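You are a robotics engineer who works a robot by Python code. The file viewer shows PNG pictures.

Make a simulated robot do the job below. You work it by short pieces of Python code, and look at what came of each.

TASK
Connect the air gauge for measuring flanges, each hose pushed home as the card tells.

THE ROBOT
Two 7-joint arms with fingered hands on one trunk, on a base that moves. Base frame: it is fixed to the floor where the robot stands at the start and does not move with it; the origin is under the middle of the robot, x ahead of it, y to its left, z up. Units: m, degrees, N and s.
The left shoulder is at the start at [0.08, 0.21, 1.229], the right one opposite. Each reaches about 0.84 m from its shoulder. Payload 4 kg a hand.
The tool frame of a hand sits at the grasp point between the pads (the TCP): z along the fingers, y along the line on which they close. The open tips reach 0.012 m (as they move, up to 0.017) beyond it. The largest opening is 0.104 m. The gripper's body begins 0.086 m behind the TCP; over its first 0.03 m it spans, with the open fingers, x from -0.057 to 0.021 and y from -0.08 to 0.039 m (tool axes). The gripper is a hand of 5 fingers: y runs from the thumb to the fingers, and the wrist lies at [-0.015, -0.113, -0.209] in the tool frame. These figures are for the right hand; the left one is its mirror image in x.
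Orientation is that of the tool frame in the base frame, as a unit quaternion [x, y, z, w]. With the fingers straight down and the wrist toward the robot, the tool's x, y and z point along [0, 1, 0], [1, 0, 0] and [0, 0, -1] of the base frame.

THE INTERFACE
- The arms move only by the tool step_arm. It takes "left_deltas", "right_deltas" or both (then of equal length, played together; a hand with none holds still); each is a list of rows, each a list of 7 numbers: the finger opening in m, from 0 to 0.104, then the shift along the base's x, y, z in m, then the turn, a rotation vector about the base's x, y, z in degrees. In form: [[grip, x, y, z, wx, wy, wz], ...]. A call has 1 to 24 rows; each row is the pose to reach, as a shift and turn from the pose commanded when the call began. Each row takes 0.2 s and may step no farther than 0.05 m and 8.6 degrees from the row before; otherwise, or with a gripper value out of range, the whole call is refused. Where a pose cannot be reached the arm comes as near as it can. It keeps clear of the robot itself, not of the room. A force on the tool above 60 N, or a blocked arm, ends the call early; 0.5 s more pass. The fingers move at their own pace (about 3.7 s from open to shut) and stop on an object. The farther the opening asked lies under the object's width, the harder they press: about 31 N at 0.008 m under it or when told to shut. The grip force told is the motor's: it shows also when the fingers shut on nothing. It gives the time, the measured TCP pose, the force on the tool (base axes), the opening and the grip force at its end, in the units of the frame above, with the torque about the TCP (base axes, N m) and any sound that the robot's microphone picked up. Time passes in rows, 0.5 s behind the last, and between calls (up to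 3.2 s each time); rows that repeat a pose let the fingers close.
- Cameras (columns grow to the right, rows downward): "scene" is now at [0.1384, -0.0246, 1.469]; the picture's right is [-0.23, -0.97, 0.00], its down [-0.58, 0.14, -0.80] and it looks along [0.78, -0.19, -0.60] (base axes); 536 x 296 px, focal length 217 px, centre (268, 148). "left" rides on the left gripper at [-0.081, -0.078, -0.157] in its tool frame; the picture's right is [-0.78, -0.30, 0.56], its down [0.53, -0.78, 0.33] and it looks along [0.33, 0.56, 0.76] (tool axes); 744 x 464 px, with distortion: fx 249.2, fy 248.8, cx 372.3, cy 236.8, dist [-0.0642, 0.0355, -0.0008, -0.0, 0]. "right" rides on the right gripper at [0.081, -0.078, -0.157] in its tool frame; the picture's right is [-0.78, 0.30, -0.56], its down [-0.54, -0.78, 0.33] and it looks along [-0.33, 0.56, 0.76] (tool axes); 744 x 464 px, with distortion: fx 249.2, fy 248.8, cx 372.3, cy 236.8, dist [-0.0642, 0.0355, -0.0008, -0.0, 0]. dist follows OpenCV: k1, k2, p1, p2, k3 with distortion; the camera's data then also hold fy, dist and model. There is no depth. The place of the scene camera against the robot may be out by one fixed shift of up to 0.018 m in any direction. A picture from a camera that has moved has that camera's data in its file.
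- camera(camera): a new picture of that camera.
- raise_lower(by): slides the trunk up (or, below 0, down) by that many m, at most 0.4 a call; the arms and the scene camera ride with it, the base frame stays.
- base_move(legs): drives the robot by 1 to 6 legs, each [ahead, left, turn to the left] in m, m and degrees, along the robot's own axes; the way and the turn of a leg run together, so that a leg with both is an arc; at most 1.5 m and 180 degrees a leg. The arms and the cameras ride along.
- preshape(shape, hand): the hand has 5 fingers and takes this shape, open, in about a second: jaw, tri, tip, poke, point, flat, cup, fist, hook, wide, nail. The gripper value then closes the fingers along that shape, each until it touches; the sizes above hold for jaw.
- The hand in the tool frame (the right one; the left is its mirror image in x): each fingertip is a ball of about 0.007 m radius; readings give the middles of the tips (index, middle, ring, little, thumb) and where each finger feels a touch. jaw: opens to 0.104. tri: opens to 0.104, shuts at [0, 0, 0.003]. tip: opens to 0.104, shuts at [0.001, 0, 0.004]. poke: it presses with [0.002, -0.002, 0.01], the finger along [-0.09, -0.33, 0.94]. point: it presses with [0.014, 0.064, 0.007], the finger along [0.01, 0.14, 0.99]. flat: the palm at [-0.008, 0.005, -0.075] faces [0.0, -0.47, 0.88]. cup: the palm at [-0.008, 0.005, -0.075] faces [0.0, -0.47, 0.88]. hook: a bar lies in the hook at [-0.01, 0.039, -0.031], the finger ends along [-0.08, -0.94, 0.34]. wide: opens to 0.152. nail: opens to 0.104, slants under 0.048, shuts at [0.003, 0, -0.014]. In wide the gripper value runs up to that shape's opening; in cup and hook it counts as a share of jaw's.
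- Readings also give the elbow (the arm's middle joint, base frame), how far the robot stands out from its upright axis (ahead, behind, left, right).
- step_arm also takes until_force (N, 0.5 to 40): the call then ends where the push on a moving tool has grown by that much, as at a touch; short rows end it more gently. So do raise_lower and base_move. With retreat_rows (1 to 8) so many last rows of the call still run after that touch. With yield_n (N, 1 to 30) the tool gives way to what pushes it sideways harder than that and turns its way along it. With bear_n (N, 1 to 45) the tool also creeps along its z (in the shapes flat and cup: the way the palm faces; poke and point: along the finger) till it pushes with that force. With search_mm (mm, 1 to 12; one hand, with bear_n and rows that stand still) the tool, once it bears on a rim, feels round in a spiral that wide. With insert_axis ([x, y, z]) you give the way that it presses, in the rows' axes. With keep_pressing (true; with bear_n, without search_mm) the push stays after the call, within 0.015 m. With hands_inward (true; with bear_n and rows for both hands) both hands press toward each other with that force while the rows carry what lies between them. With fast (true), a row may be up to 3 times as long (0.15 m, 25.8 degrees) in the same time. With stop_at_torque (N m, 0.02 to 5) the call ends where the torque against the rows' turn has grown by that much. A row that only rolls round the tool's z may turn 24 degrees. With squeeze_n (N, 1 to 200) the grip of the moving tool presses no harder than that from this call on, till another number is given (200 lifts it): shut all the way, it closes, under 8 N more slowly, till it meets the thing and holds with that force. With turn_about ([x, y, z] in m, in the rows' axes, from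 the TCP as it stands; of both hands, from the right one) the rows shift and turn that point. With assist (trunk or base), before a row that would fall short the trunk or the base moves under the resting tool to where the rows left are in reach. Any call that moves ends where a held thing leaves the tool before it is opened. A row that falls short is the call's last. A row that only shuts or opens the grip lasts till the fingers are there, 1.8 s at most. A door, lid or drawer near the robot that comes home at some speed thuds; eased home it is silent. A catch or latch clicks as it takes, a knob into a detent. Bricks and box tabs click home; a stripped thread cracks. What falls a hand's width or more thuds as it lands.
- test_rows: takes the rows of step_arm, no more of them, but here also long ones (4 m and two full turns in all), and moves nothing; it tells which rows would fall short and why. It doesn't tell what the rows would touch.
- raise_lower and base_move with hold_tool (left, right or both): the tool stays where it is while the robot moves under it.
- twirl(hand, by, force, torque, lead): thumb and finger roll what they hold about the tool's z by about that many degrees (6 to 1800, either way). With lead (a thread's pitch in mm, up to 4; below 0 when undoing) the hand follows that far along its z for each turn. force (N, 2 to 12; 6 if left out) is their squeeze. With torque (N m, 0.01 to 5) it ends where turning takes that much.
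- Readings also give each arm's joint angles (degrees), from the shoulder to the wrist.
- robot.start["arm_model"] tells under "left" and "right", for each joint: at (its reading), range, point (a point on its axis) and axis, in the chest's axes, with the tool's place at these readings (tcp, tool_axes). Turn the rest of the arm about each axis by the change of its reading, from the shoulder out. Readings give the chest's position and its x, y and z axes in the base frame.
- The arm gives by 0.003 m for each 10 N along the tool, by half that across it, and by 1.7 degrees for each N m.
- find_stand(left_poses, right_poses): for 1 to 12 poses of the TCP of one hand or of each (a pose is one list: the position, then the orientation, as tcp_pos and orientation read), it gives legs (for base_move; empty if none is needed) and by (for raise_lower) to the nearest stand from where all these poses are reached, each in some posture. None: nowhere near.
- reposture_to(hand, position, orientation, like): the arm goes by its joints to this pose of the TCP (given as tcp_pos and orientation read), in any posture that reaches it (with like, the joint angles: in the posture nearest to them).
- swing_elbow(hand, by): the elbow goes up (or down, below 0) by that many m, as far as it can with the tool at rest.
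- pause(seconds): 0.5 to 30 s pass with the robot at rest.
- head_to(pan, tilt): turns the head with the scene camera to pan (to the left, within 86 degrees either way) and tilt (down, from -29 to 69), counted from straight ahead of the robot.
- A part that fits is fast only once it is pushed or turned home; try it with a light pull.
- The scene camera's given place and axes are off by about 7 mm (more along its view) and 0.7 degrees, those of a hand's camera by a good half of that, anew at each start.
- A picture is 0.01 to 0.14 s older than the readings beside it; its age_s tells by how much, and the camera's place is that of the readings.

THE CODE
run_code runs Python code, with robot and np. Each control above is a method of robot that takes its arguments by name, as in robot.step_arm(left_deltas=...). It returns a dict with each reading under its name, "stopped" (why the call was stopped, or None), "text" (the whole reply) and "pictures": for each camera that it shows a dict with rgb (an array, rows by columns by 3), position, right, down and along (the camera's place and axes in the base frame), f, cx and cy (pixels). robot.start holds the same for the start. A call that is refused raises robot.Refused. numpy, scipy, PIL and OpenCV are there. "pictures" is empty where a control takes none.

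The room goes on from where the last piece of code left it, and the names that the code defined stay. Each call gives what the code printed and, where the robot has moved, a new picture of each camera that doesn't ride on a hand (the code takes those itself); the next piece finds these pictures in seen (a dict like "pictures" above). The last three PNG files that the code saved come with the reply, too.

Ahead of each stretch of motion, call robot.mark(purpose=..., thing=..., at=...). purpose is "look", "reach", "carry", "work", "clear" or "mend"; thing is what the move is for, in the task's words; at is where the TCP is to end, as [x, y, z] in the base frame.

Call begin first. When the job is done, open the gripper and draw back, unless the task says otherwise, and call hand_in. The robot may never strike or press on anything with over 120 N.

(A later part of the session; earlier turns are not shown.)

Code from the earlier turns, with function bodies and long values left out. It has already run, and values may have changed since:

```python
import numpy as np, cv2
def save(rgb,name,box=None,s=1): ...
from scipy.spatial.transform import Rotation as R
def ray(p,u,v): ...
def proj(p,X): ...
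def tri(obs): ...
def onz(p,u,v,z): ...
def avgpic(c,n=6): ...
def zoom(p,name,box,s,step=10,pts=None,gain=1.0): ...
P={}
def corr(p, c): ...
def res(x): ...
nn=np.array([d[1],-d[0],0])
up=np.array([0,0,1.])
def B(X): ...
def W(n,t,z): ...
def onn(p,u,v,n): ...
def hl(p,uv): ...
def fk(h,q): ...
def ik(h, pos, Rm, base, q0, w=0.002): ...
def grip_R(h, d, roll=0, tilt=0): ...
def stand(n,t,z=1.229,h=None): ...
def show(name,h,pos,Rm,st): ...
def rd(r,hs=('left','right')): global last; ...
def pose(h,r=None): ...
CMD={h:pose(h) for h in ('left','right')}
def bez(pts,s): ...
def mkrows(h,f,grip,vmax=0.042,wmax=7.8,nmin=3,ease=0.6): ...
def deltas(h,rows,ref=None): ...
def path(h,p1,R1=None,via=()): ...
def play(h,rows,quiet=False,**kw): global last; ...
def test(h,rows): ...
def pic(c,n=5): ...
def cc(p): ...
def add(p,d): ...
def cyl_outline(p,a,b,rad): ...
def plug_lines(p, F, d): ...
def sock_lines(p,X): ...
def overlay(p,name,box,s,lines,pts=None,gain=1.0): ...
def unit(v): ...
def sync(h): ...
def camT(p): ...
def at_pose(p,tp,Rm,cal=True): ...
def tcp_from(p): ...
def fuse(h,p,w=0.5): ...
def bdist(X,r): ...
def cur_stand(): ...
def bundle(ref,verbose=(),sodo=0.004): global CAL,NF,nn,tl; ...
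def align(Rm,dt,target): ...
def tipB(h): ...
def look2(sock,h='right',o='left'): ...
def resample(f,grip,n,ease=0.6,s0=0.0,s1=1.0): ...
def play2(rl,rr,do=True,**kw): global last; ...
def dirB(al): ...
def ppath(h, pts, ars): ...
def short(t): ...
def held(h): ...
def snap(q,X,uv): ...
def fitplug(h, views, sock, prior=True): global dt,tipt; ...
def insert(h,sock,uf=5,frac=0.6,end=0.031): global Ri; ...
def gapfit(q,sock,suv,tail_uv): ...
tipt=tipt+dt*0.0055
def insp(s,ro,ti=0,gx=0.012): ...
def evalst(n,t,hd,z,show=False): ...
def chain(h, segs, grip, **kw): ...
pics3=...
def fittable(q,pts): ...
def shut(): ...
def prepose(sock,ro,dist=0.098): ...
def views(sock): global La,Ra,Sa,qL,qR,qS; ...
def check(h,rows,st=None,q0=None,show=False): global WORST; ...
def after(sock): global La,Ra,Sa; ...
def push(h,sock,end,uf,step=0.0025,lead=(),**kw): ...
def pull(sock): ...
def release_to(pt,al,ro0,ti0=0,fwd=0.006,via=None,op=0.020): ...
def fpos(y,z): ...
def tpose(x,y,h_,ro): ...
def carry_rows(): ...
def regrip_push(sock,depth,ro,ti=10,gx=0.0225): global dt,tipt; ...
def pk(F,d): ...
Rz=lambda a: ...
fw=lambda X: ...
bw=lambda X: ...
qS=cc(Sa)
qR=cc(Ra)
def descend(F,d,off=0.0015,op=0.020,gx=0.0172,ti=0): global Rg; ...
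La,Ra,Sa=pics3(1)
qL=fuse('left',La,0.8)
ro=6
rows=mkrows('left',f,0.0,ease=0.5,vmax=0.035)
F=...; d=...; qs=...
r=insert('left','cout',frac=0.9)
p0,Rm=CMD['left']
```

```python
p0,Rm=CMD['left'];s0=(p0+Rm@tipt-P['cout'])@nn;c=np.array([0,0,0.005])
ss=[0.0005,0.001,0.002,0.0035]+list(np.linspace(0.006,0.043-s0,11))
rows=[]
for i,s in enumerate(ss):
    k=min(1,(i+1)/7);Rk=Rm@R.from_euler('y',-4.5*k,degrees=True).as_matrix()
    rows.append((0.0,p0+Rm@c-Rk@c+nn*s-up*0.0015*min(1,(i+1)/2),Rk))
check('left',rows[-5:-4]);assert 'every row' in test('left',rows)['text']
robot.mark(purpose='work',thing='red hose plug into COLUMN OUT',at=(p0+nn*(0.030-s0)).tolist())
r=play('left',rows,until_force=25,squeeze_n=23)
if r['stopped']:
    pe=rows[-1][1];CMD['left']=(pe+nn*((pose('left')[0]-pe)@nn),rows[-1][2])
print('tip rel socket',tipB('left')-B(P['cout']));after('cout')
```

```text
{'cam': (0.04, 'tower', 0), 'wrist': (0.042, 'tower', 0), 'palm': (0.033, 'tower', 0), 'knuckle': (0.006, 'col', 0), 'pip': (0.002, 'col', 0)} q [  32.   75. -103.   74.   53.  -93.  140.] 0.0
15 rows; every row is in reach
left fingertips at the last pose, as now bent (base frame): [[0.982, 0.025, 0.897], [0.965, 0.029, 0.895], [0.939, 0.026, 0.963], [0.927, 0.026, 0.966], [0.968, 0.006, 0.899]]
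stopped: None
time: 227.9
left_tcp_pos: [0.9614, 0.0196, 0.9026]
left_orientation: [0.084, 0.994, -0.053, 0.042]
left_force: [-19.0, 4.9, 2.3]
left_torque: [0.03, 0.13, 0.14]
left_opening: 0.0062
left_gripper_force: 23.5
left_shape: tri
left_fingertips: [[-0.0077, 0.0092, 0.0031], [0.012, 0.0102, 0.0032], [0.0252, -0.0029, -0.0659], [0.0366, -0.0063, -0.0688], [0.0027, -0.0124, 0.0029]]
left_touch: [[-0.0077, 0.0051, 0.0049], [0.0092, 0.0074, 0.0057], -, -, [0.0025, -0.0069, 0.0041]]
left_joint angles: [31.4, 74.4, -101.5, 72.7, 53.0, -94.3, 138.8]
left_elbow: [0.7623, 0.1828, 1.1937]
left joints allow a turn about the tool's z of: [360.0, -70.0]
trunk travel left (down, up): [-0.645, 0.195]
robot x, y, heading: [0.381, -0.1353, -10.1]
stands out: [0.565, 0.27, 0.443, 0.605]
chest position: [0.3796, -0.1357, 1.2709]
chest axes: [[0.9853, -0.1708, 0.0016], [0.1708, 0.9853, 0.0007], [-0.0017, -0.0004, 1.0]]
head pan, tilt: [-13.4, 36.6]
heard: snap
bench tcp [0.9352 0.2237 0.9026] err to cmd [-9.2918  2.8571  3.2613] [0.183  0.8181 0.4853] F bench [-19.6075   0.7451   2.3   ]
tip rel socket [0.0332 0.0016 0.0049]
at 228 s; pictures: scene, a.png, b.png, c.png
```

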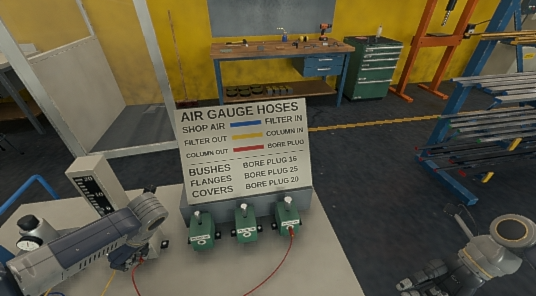

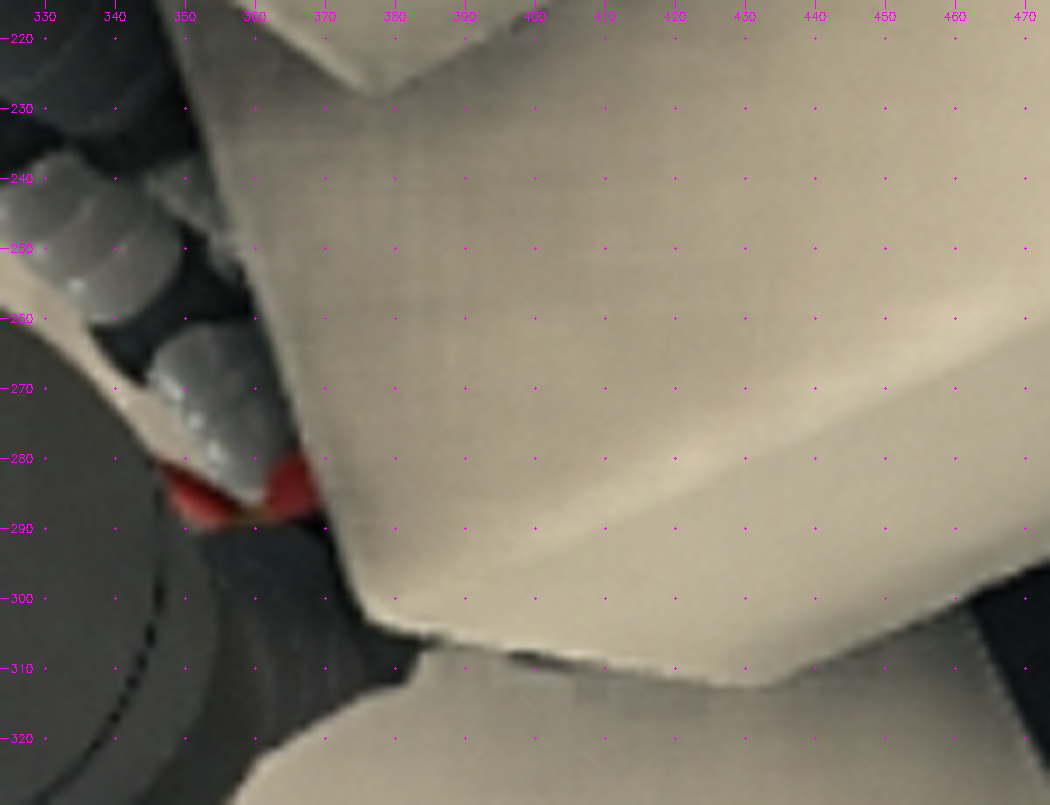

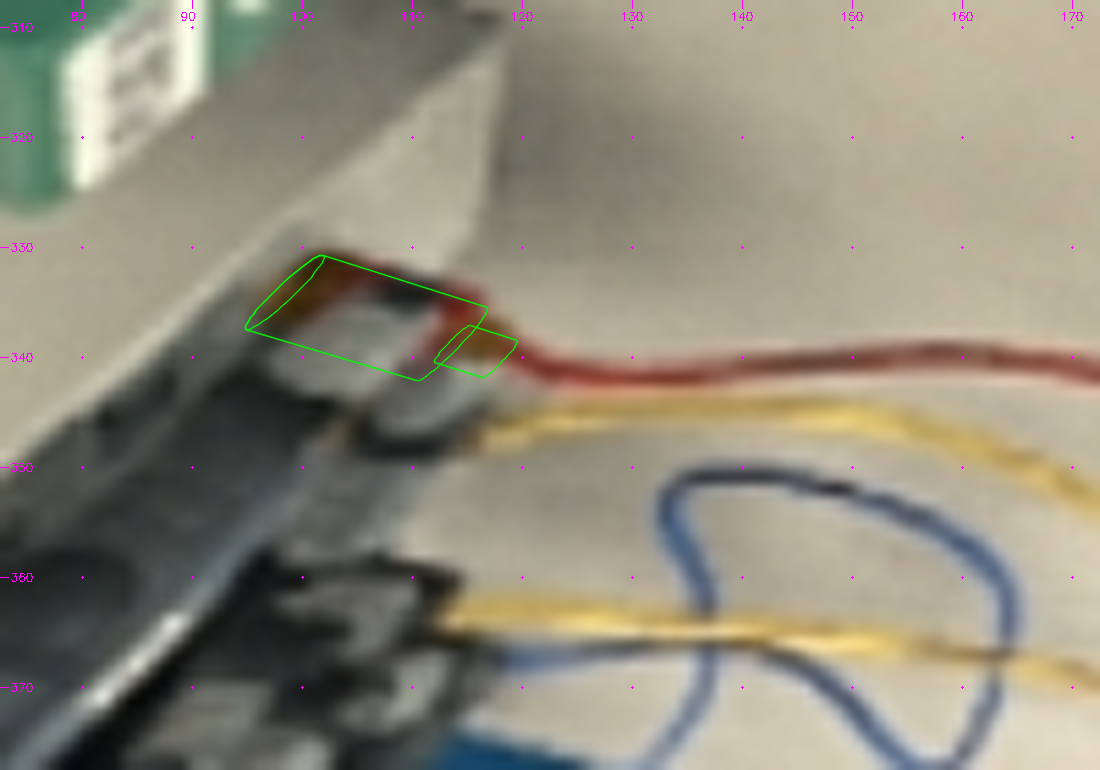

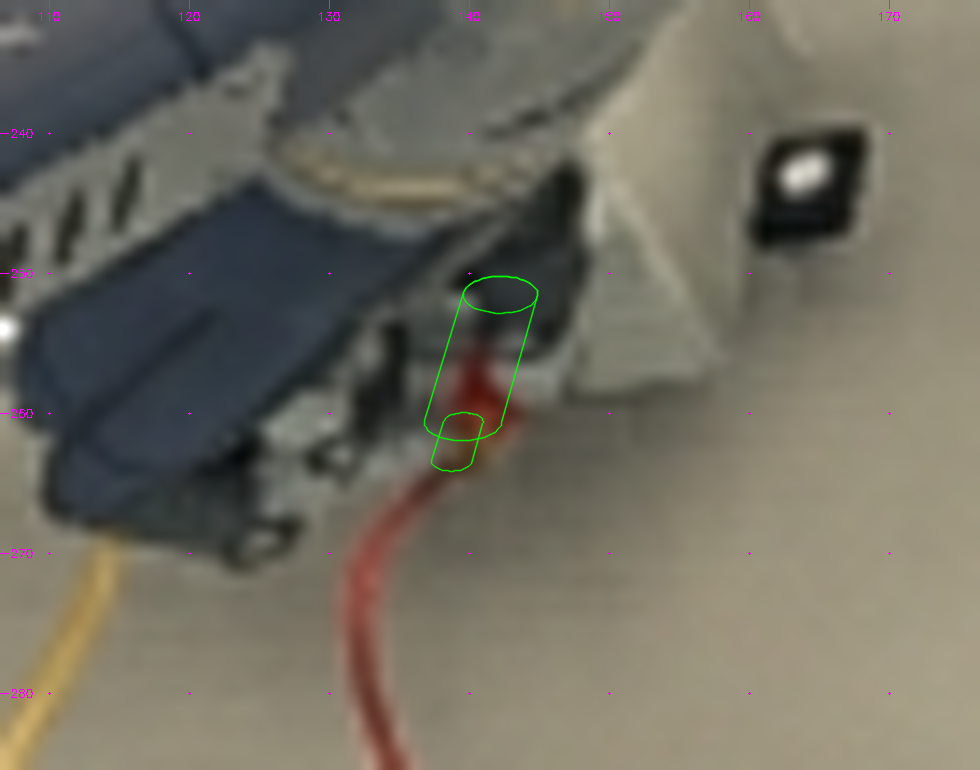

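```python
p0,Rm=CMD['left'];tot=0.019
robot.mark(purpose='work',thing='red hose plug in COLUMN OUT (light pull check)',at=(p0-nn*tot).tolist())
r=play('left',[(0.0,p0-nn*tot*s,Rm) for s in (0.35,0.65,0.87,1,1)],squeeze_n=14,quiet=True)
print(r['stopped'],[l for l in r['text'].split('\n') if 'heard' in l or 'mean' in l],r['left_touch'],r['left_opening'])
after('cout')
rows=release_to(W(0.73,0.27,1.0),-45,6,ti0=6.5,fwd=0.004,op=0.035)
check('left',rows,show=True);t=test('left',rows);check('left',rows[4:])
```

```text
bench tcp [0.9304 0.2233 0.9007] err to cmd [ 4.4732 -0.5856  1.3613] [-0.2584 -0.5542 -0.0365] F bench [ 7.2952 -1.0723  2.4   ]
None [] [[-0.0099, 0.0039, 0.0048], [0.0056, 0.0048, 0.0045], None, None, [-0.0008, -0.0067, 0.0045]] 0.0052
0 [0.9299 0.2229 0.8993] [  33.   74. -103.   76.   52.  -94.  141.] 0.0
1 [0.9299 0.2229 0.8993] [  33.   74. -103.   76.   52.  -94.  141.] 0.0
2 [0.9272 0.2235 0.9053] [  34.   75. -103.   77.   53.  -95.  141.] 0.0
3 [0.9199 0.2246 0.9171] [  35.   76. -102.   80.   53.  -96.  141.] 0.0
4 [0.8985 0.2251 0.9328] [  38.   77. -102.   87.   54.  -99.  143.] 0.0
5 [0.8737 0.2258 0.9481] [  42.   79. -102.   95.   55. -101.  144.] 0.0
6 [0.8473 0.2272 0.9613] [  46.   81. -102.  102.   55. -103.  143.] 0.0
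7 [0.821  0.2298 0.9718] [  49.   83. -103.  110.   55. -103.  140.] 0.0
8 [0.7961 0.2341 0.9798] [  54.   85. -105.  117.   54. -101.  136.] 0.0
9 [0.774  0.2407 0.9859] [  59.   87. -107.  124.   52.  -98.  131.] 0.0
10 [0.7554 0.2493 0.9909] [  64.   90. -109.  129.   49.  -94.  125.] 0.0
11 [0.7407 0.2595 0.9956] [  71.   93. -111.  134.   46.  -88.  118.] 0.0
12 [0.73 0.27 1.  ] [  77.   96. -112.  137.   43.  -81.  112.] 0.0
{'cam': (0.038, 'tower', 3), 'wrist': (0.045, 'tower', 0), 'palm': (0.037, 'tower', 0), 'knuckle': (0.01, 'col', 1), 'pip': (0.006, 'col', 0)} q [  77.   96. -112.  137.   43.  -81.  112.] 0.0
13 rows; every row is in reach
left fingertips at the last pose, as now bent (base frame): [[0.783, 0.107, 0.997], [0.773, 0.122, 0.998], [0.756, 0.13, 1.067], [0.748, 0.139, 1.071], [0.761, 0.102, 0.999]]
{'cam': (0.038, 'tower', 0), 'pip': (0.037, 'col', 0)} q [  77.   96. -112.  137.   43.  -81.  112.] 0.0
at 229 s; pictures: scene, a.png, b.png, c.png
```

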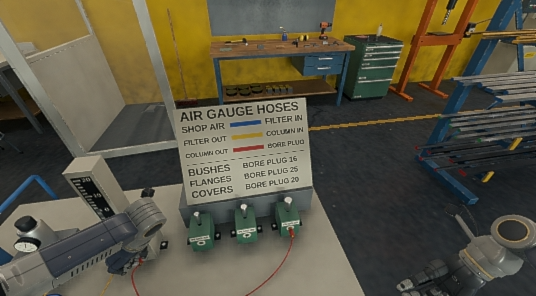

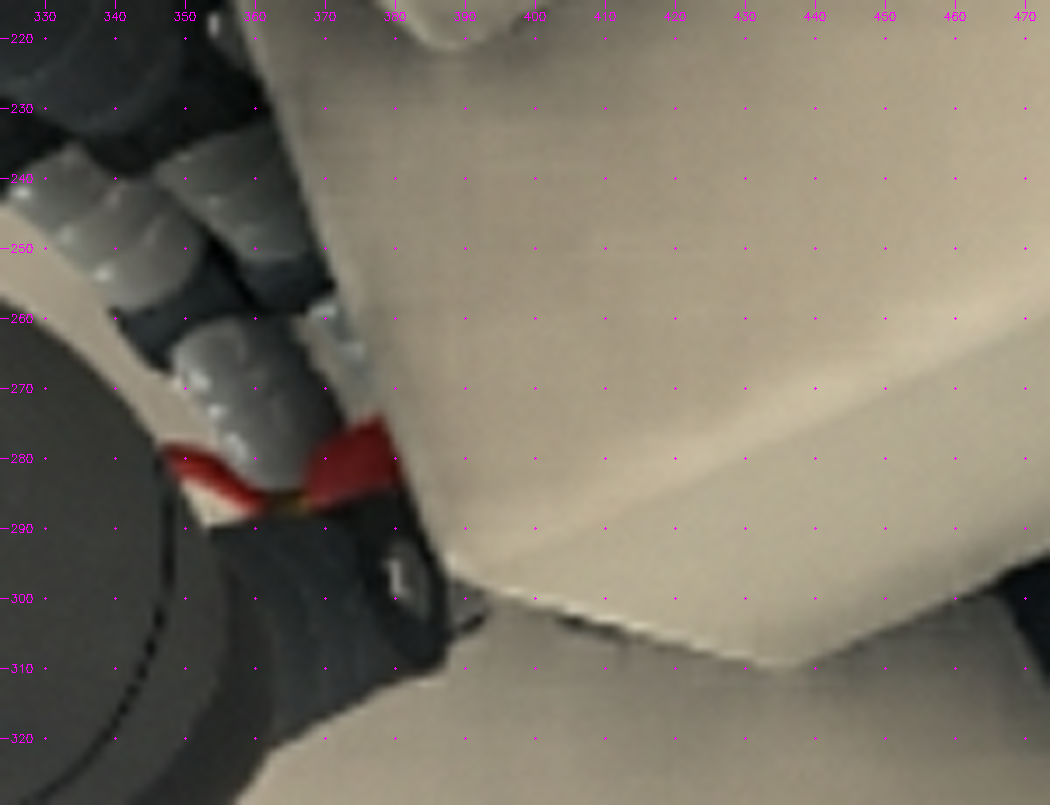

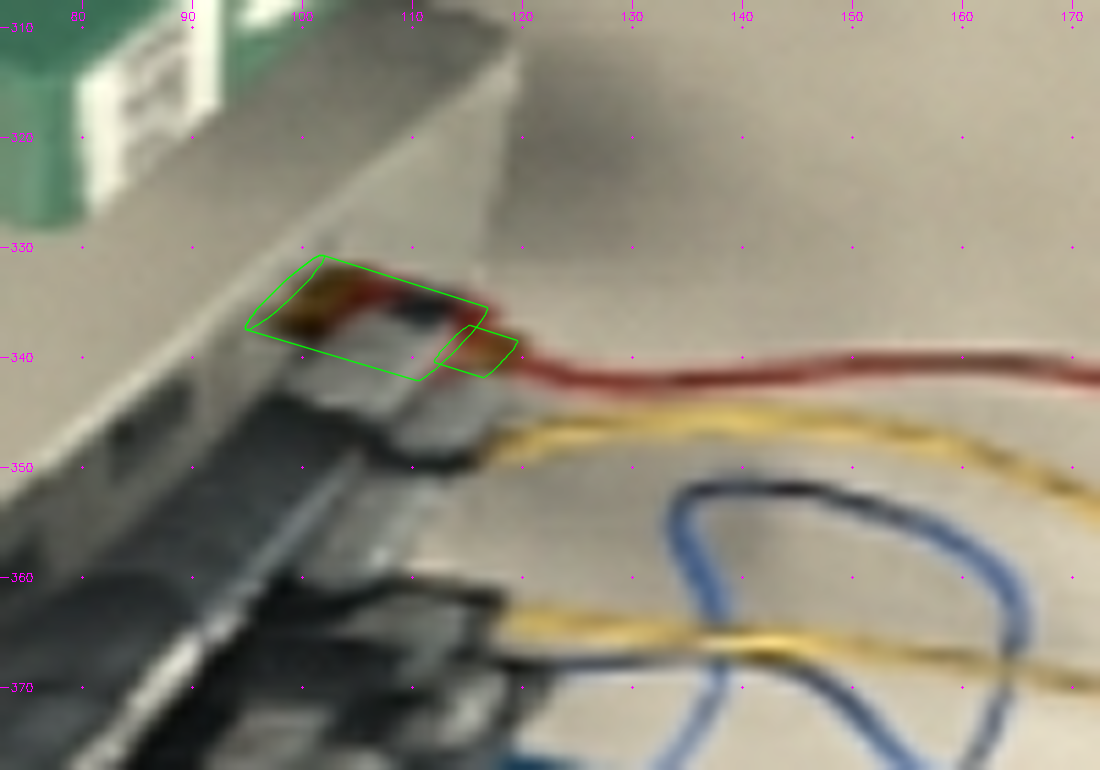

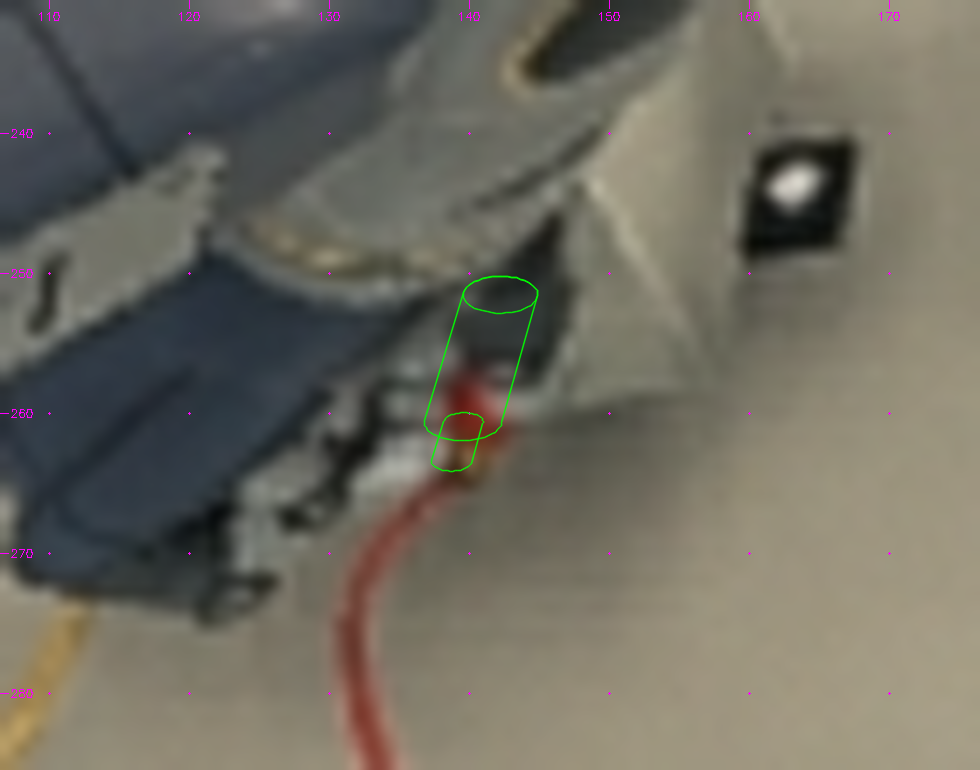

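```python
rows=release_to(W(0.745,0.28,1.0),-45,6,ti0=6.5,fwd=0.004,op=0.04)
check('left',rows[4:]);assert WORST>0.015 and 'every row' in test('left',rows)['text']
robot.mark(purpose='clear',thing='red hose plug in COLUMN OUT',at=rows[-1][1].tolist())
r=play('left',rows,squeeze_n=12,quiet=True);print(r['stopped'],r['left_opening'],r.get('left_touch'),r.get('right_touch'),[l for l in r['text'].split('\n') if 'heard' in l])
La,Ra,Sa=pics3(3);qL=fuse('left',La,0.8);qR=cc(Ra);qS=cc(Sa)
save(La['rgb'],'a.png',s=1.8)
uv=np.array([proj(qL,P[k])[0] for k in ('shop','fin','fout','cin','cout')]);print(uv)
overlay(La,'b.png',(uv[:,0].min()-30,uv[:,1].min()-25,uv[:,0].max()+25,uv[:,1].max()+35),6,sum([plug_lines(qL,P[k],nn)[1:] for k in ('shop','fin','fout','cin','cout')],[]),gain=1.2)
save(np.clip(Ra['rgb']*1.25,0,255),'c.png',(60,170,330,420),4)
```

```text
{'cam': (0.038, 'tower', 0), 'pip': (0.037, 'col', 0)} q [  78.   96. -111.  133.   45.  -79.  109.] 0.0
13 rows; every row is in reach
left fingertips at the last pose, as now bent (base frame): [[0.8, 0.113, 0.997], [0.79, 0.128, 0.998], [0.772, 0.136, 1.067], [0.764, 0.145, 1.071], [0.778, 0.109, 0.999]]
bench tcp [0.7462 0.2845 1.0019] err to cmd [2.083  4.1263 1.9   ] [-0.0876  0.0007  0.056 ] F bench [0.0465 0.7265 0.4   ]
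None 0.0404 None None []
[[295.9945 143.8101]
 [348.5369 139.0702]
 [379.8826 136.395 ]
 [472.707  129.6516]
 [537.9911 124.9417]]
at 232 s; pictures: scene, a.png, b.png, c.png
```

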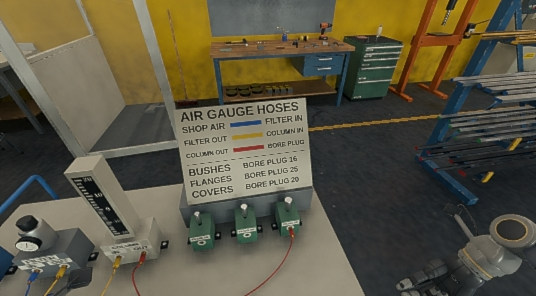

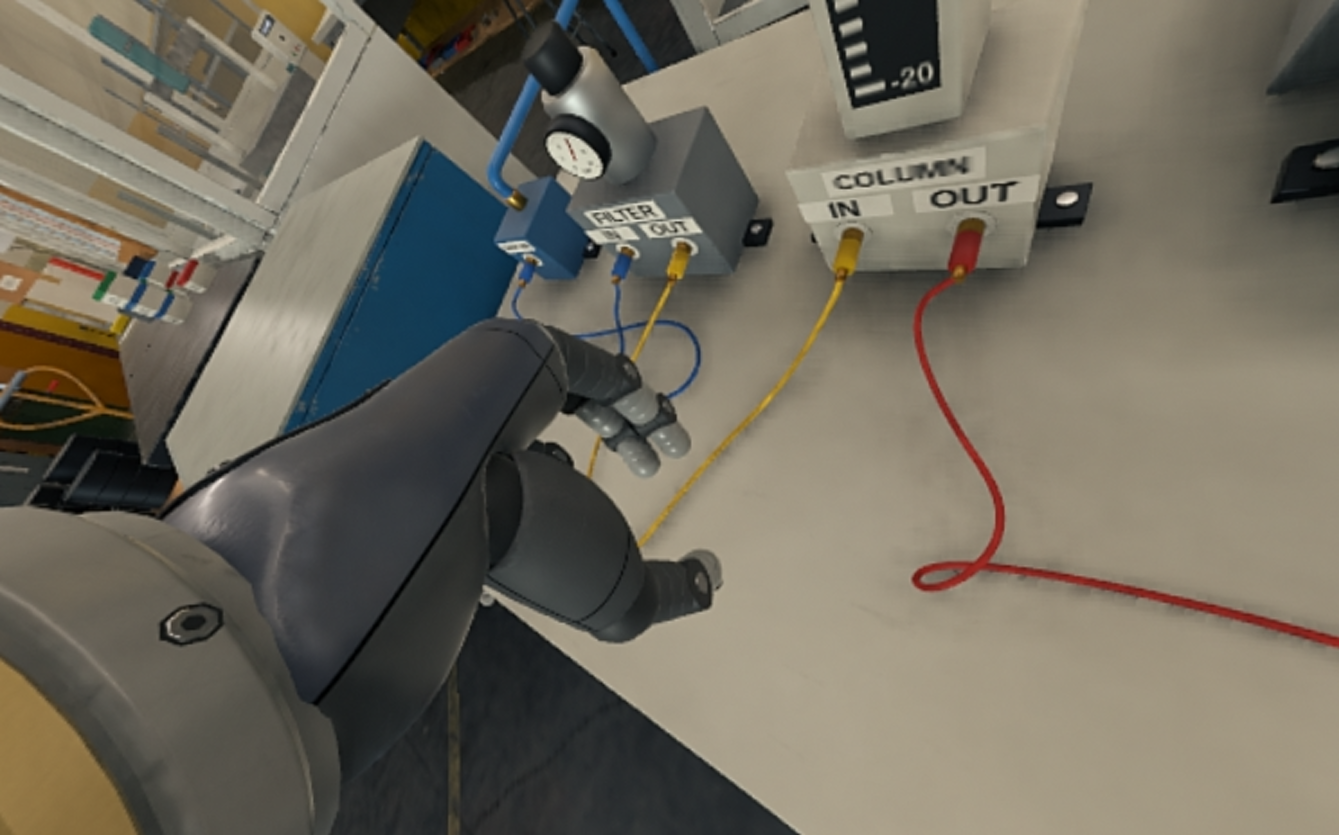

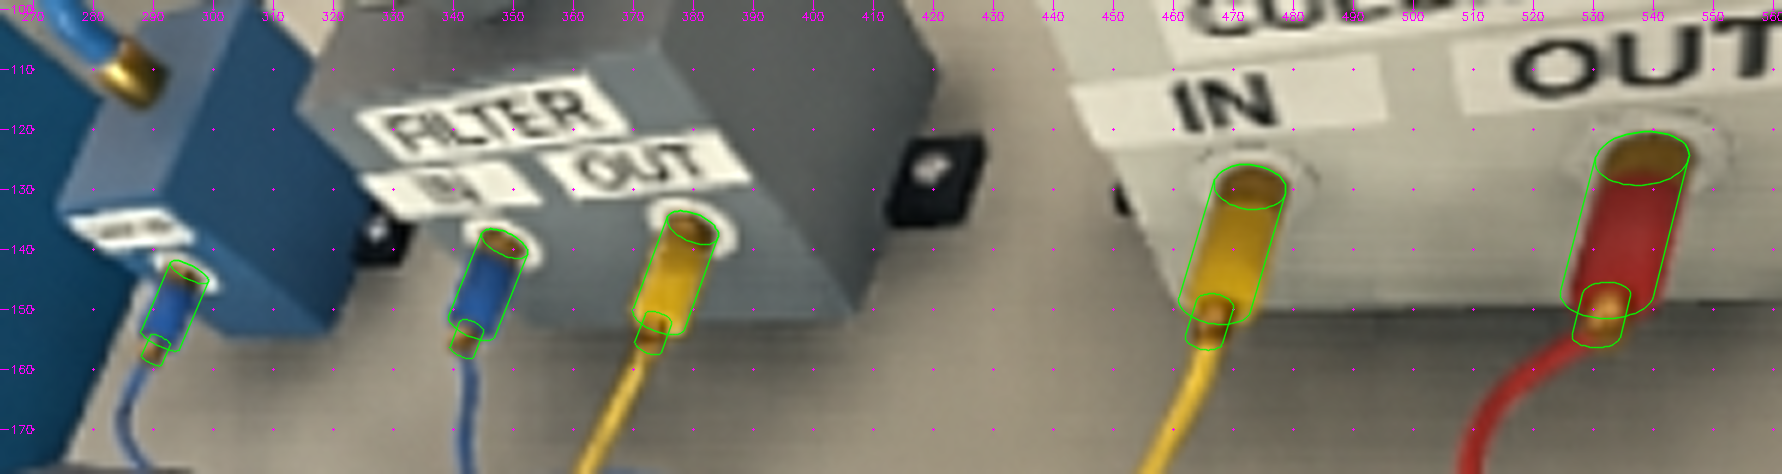

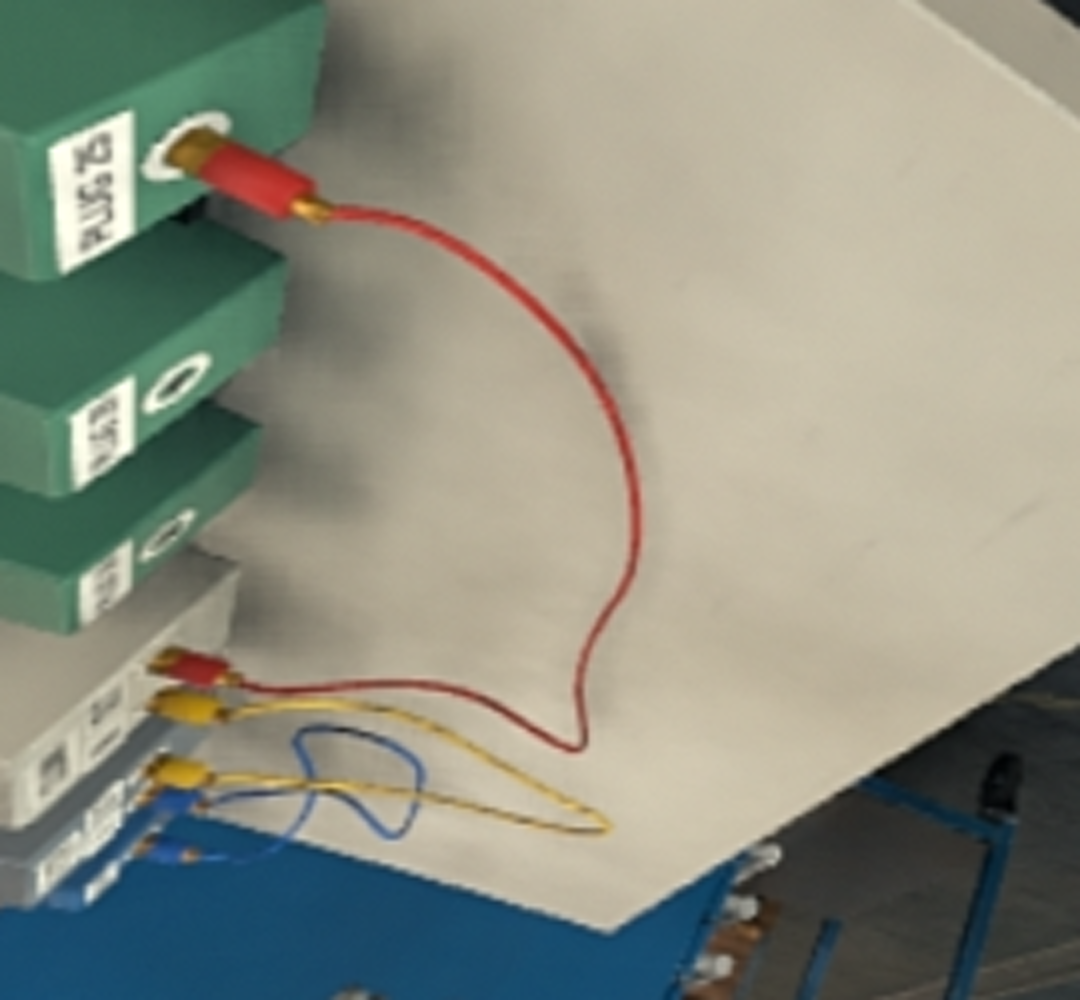

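Request:
hand_in()

```text
Handed in.
```

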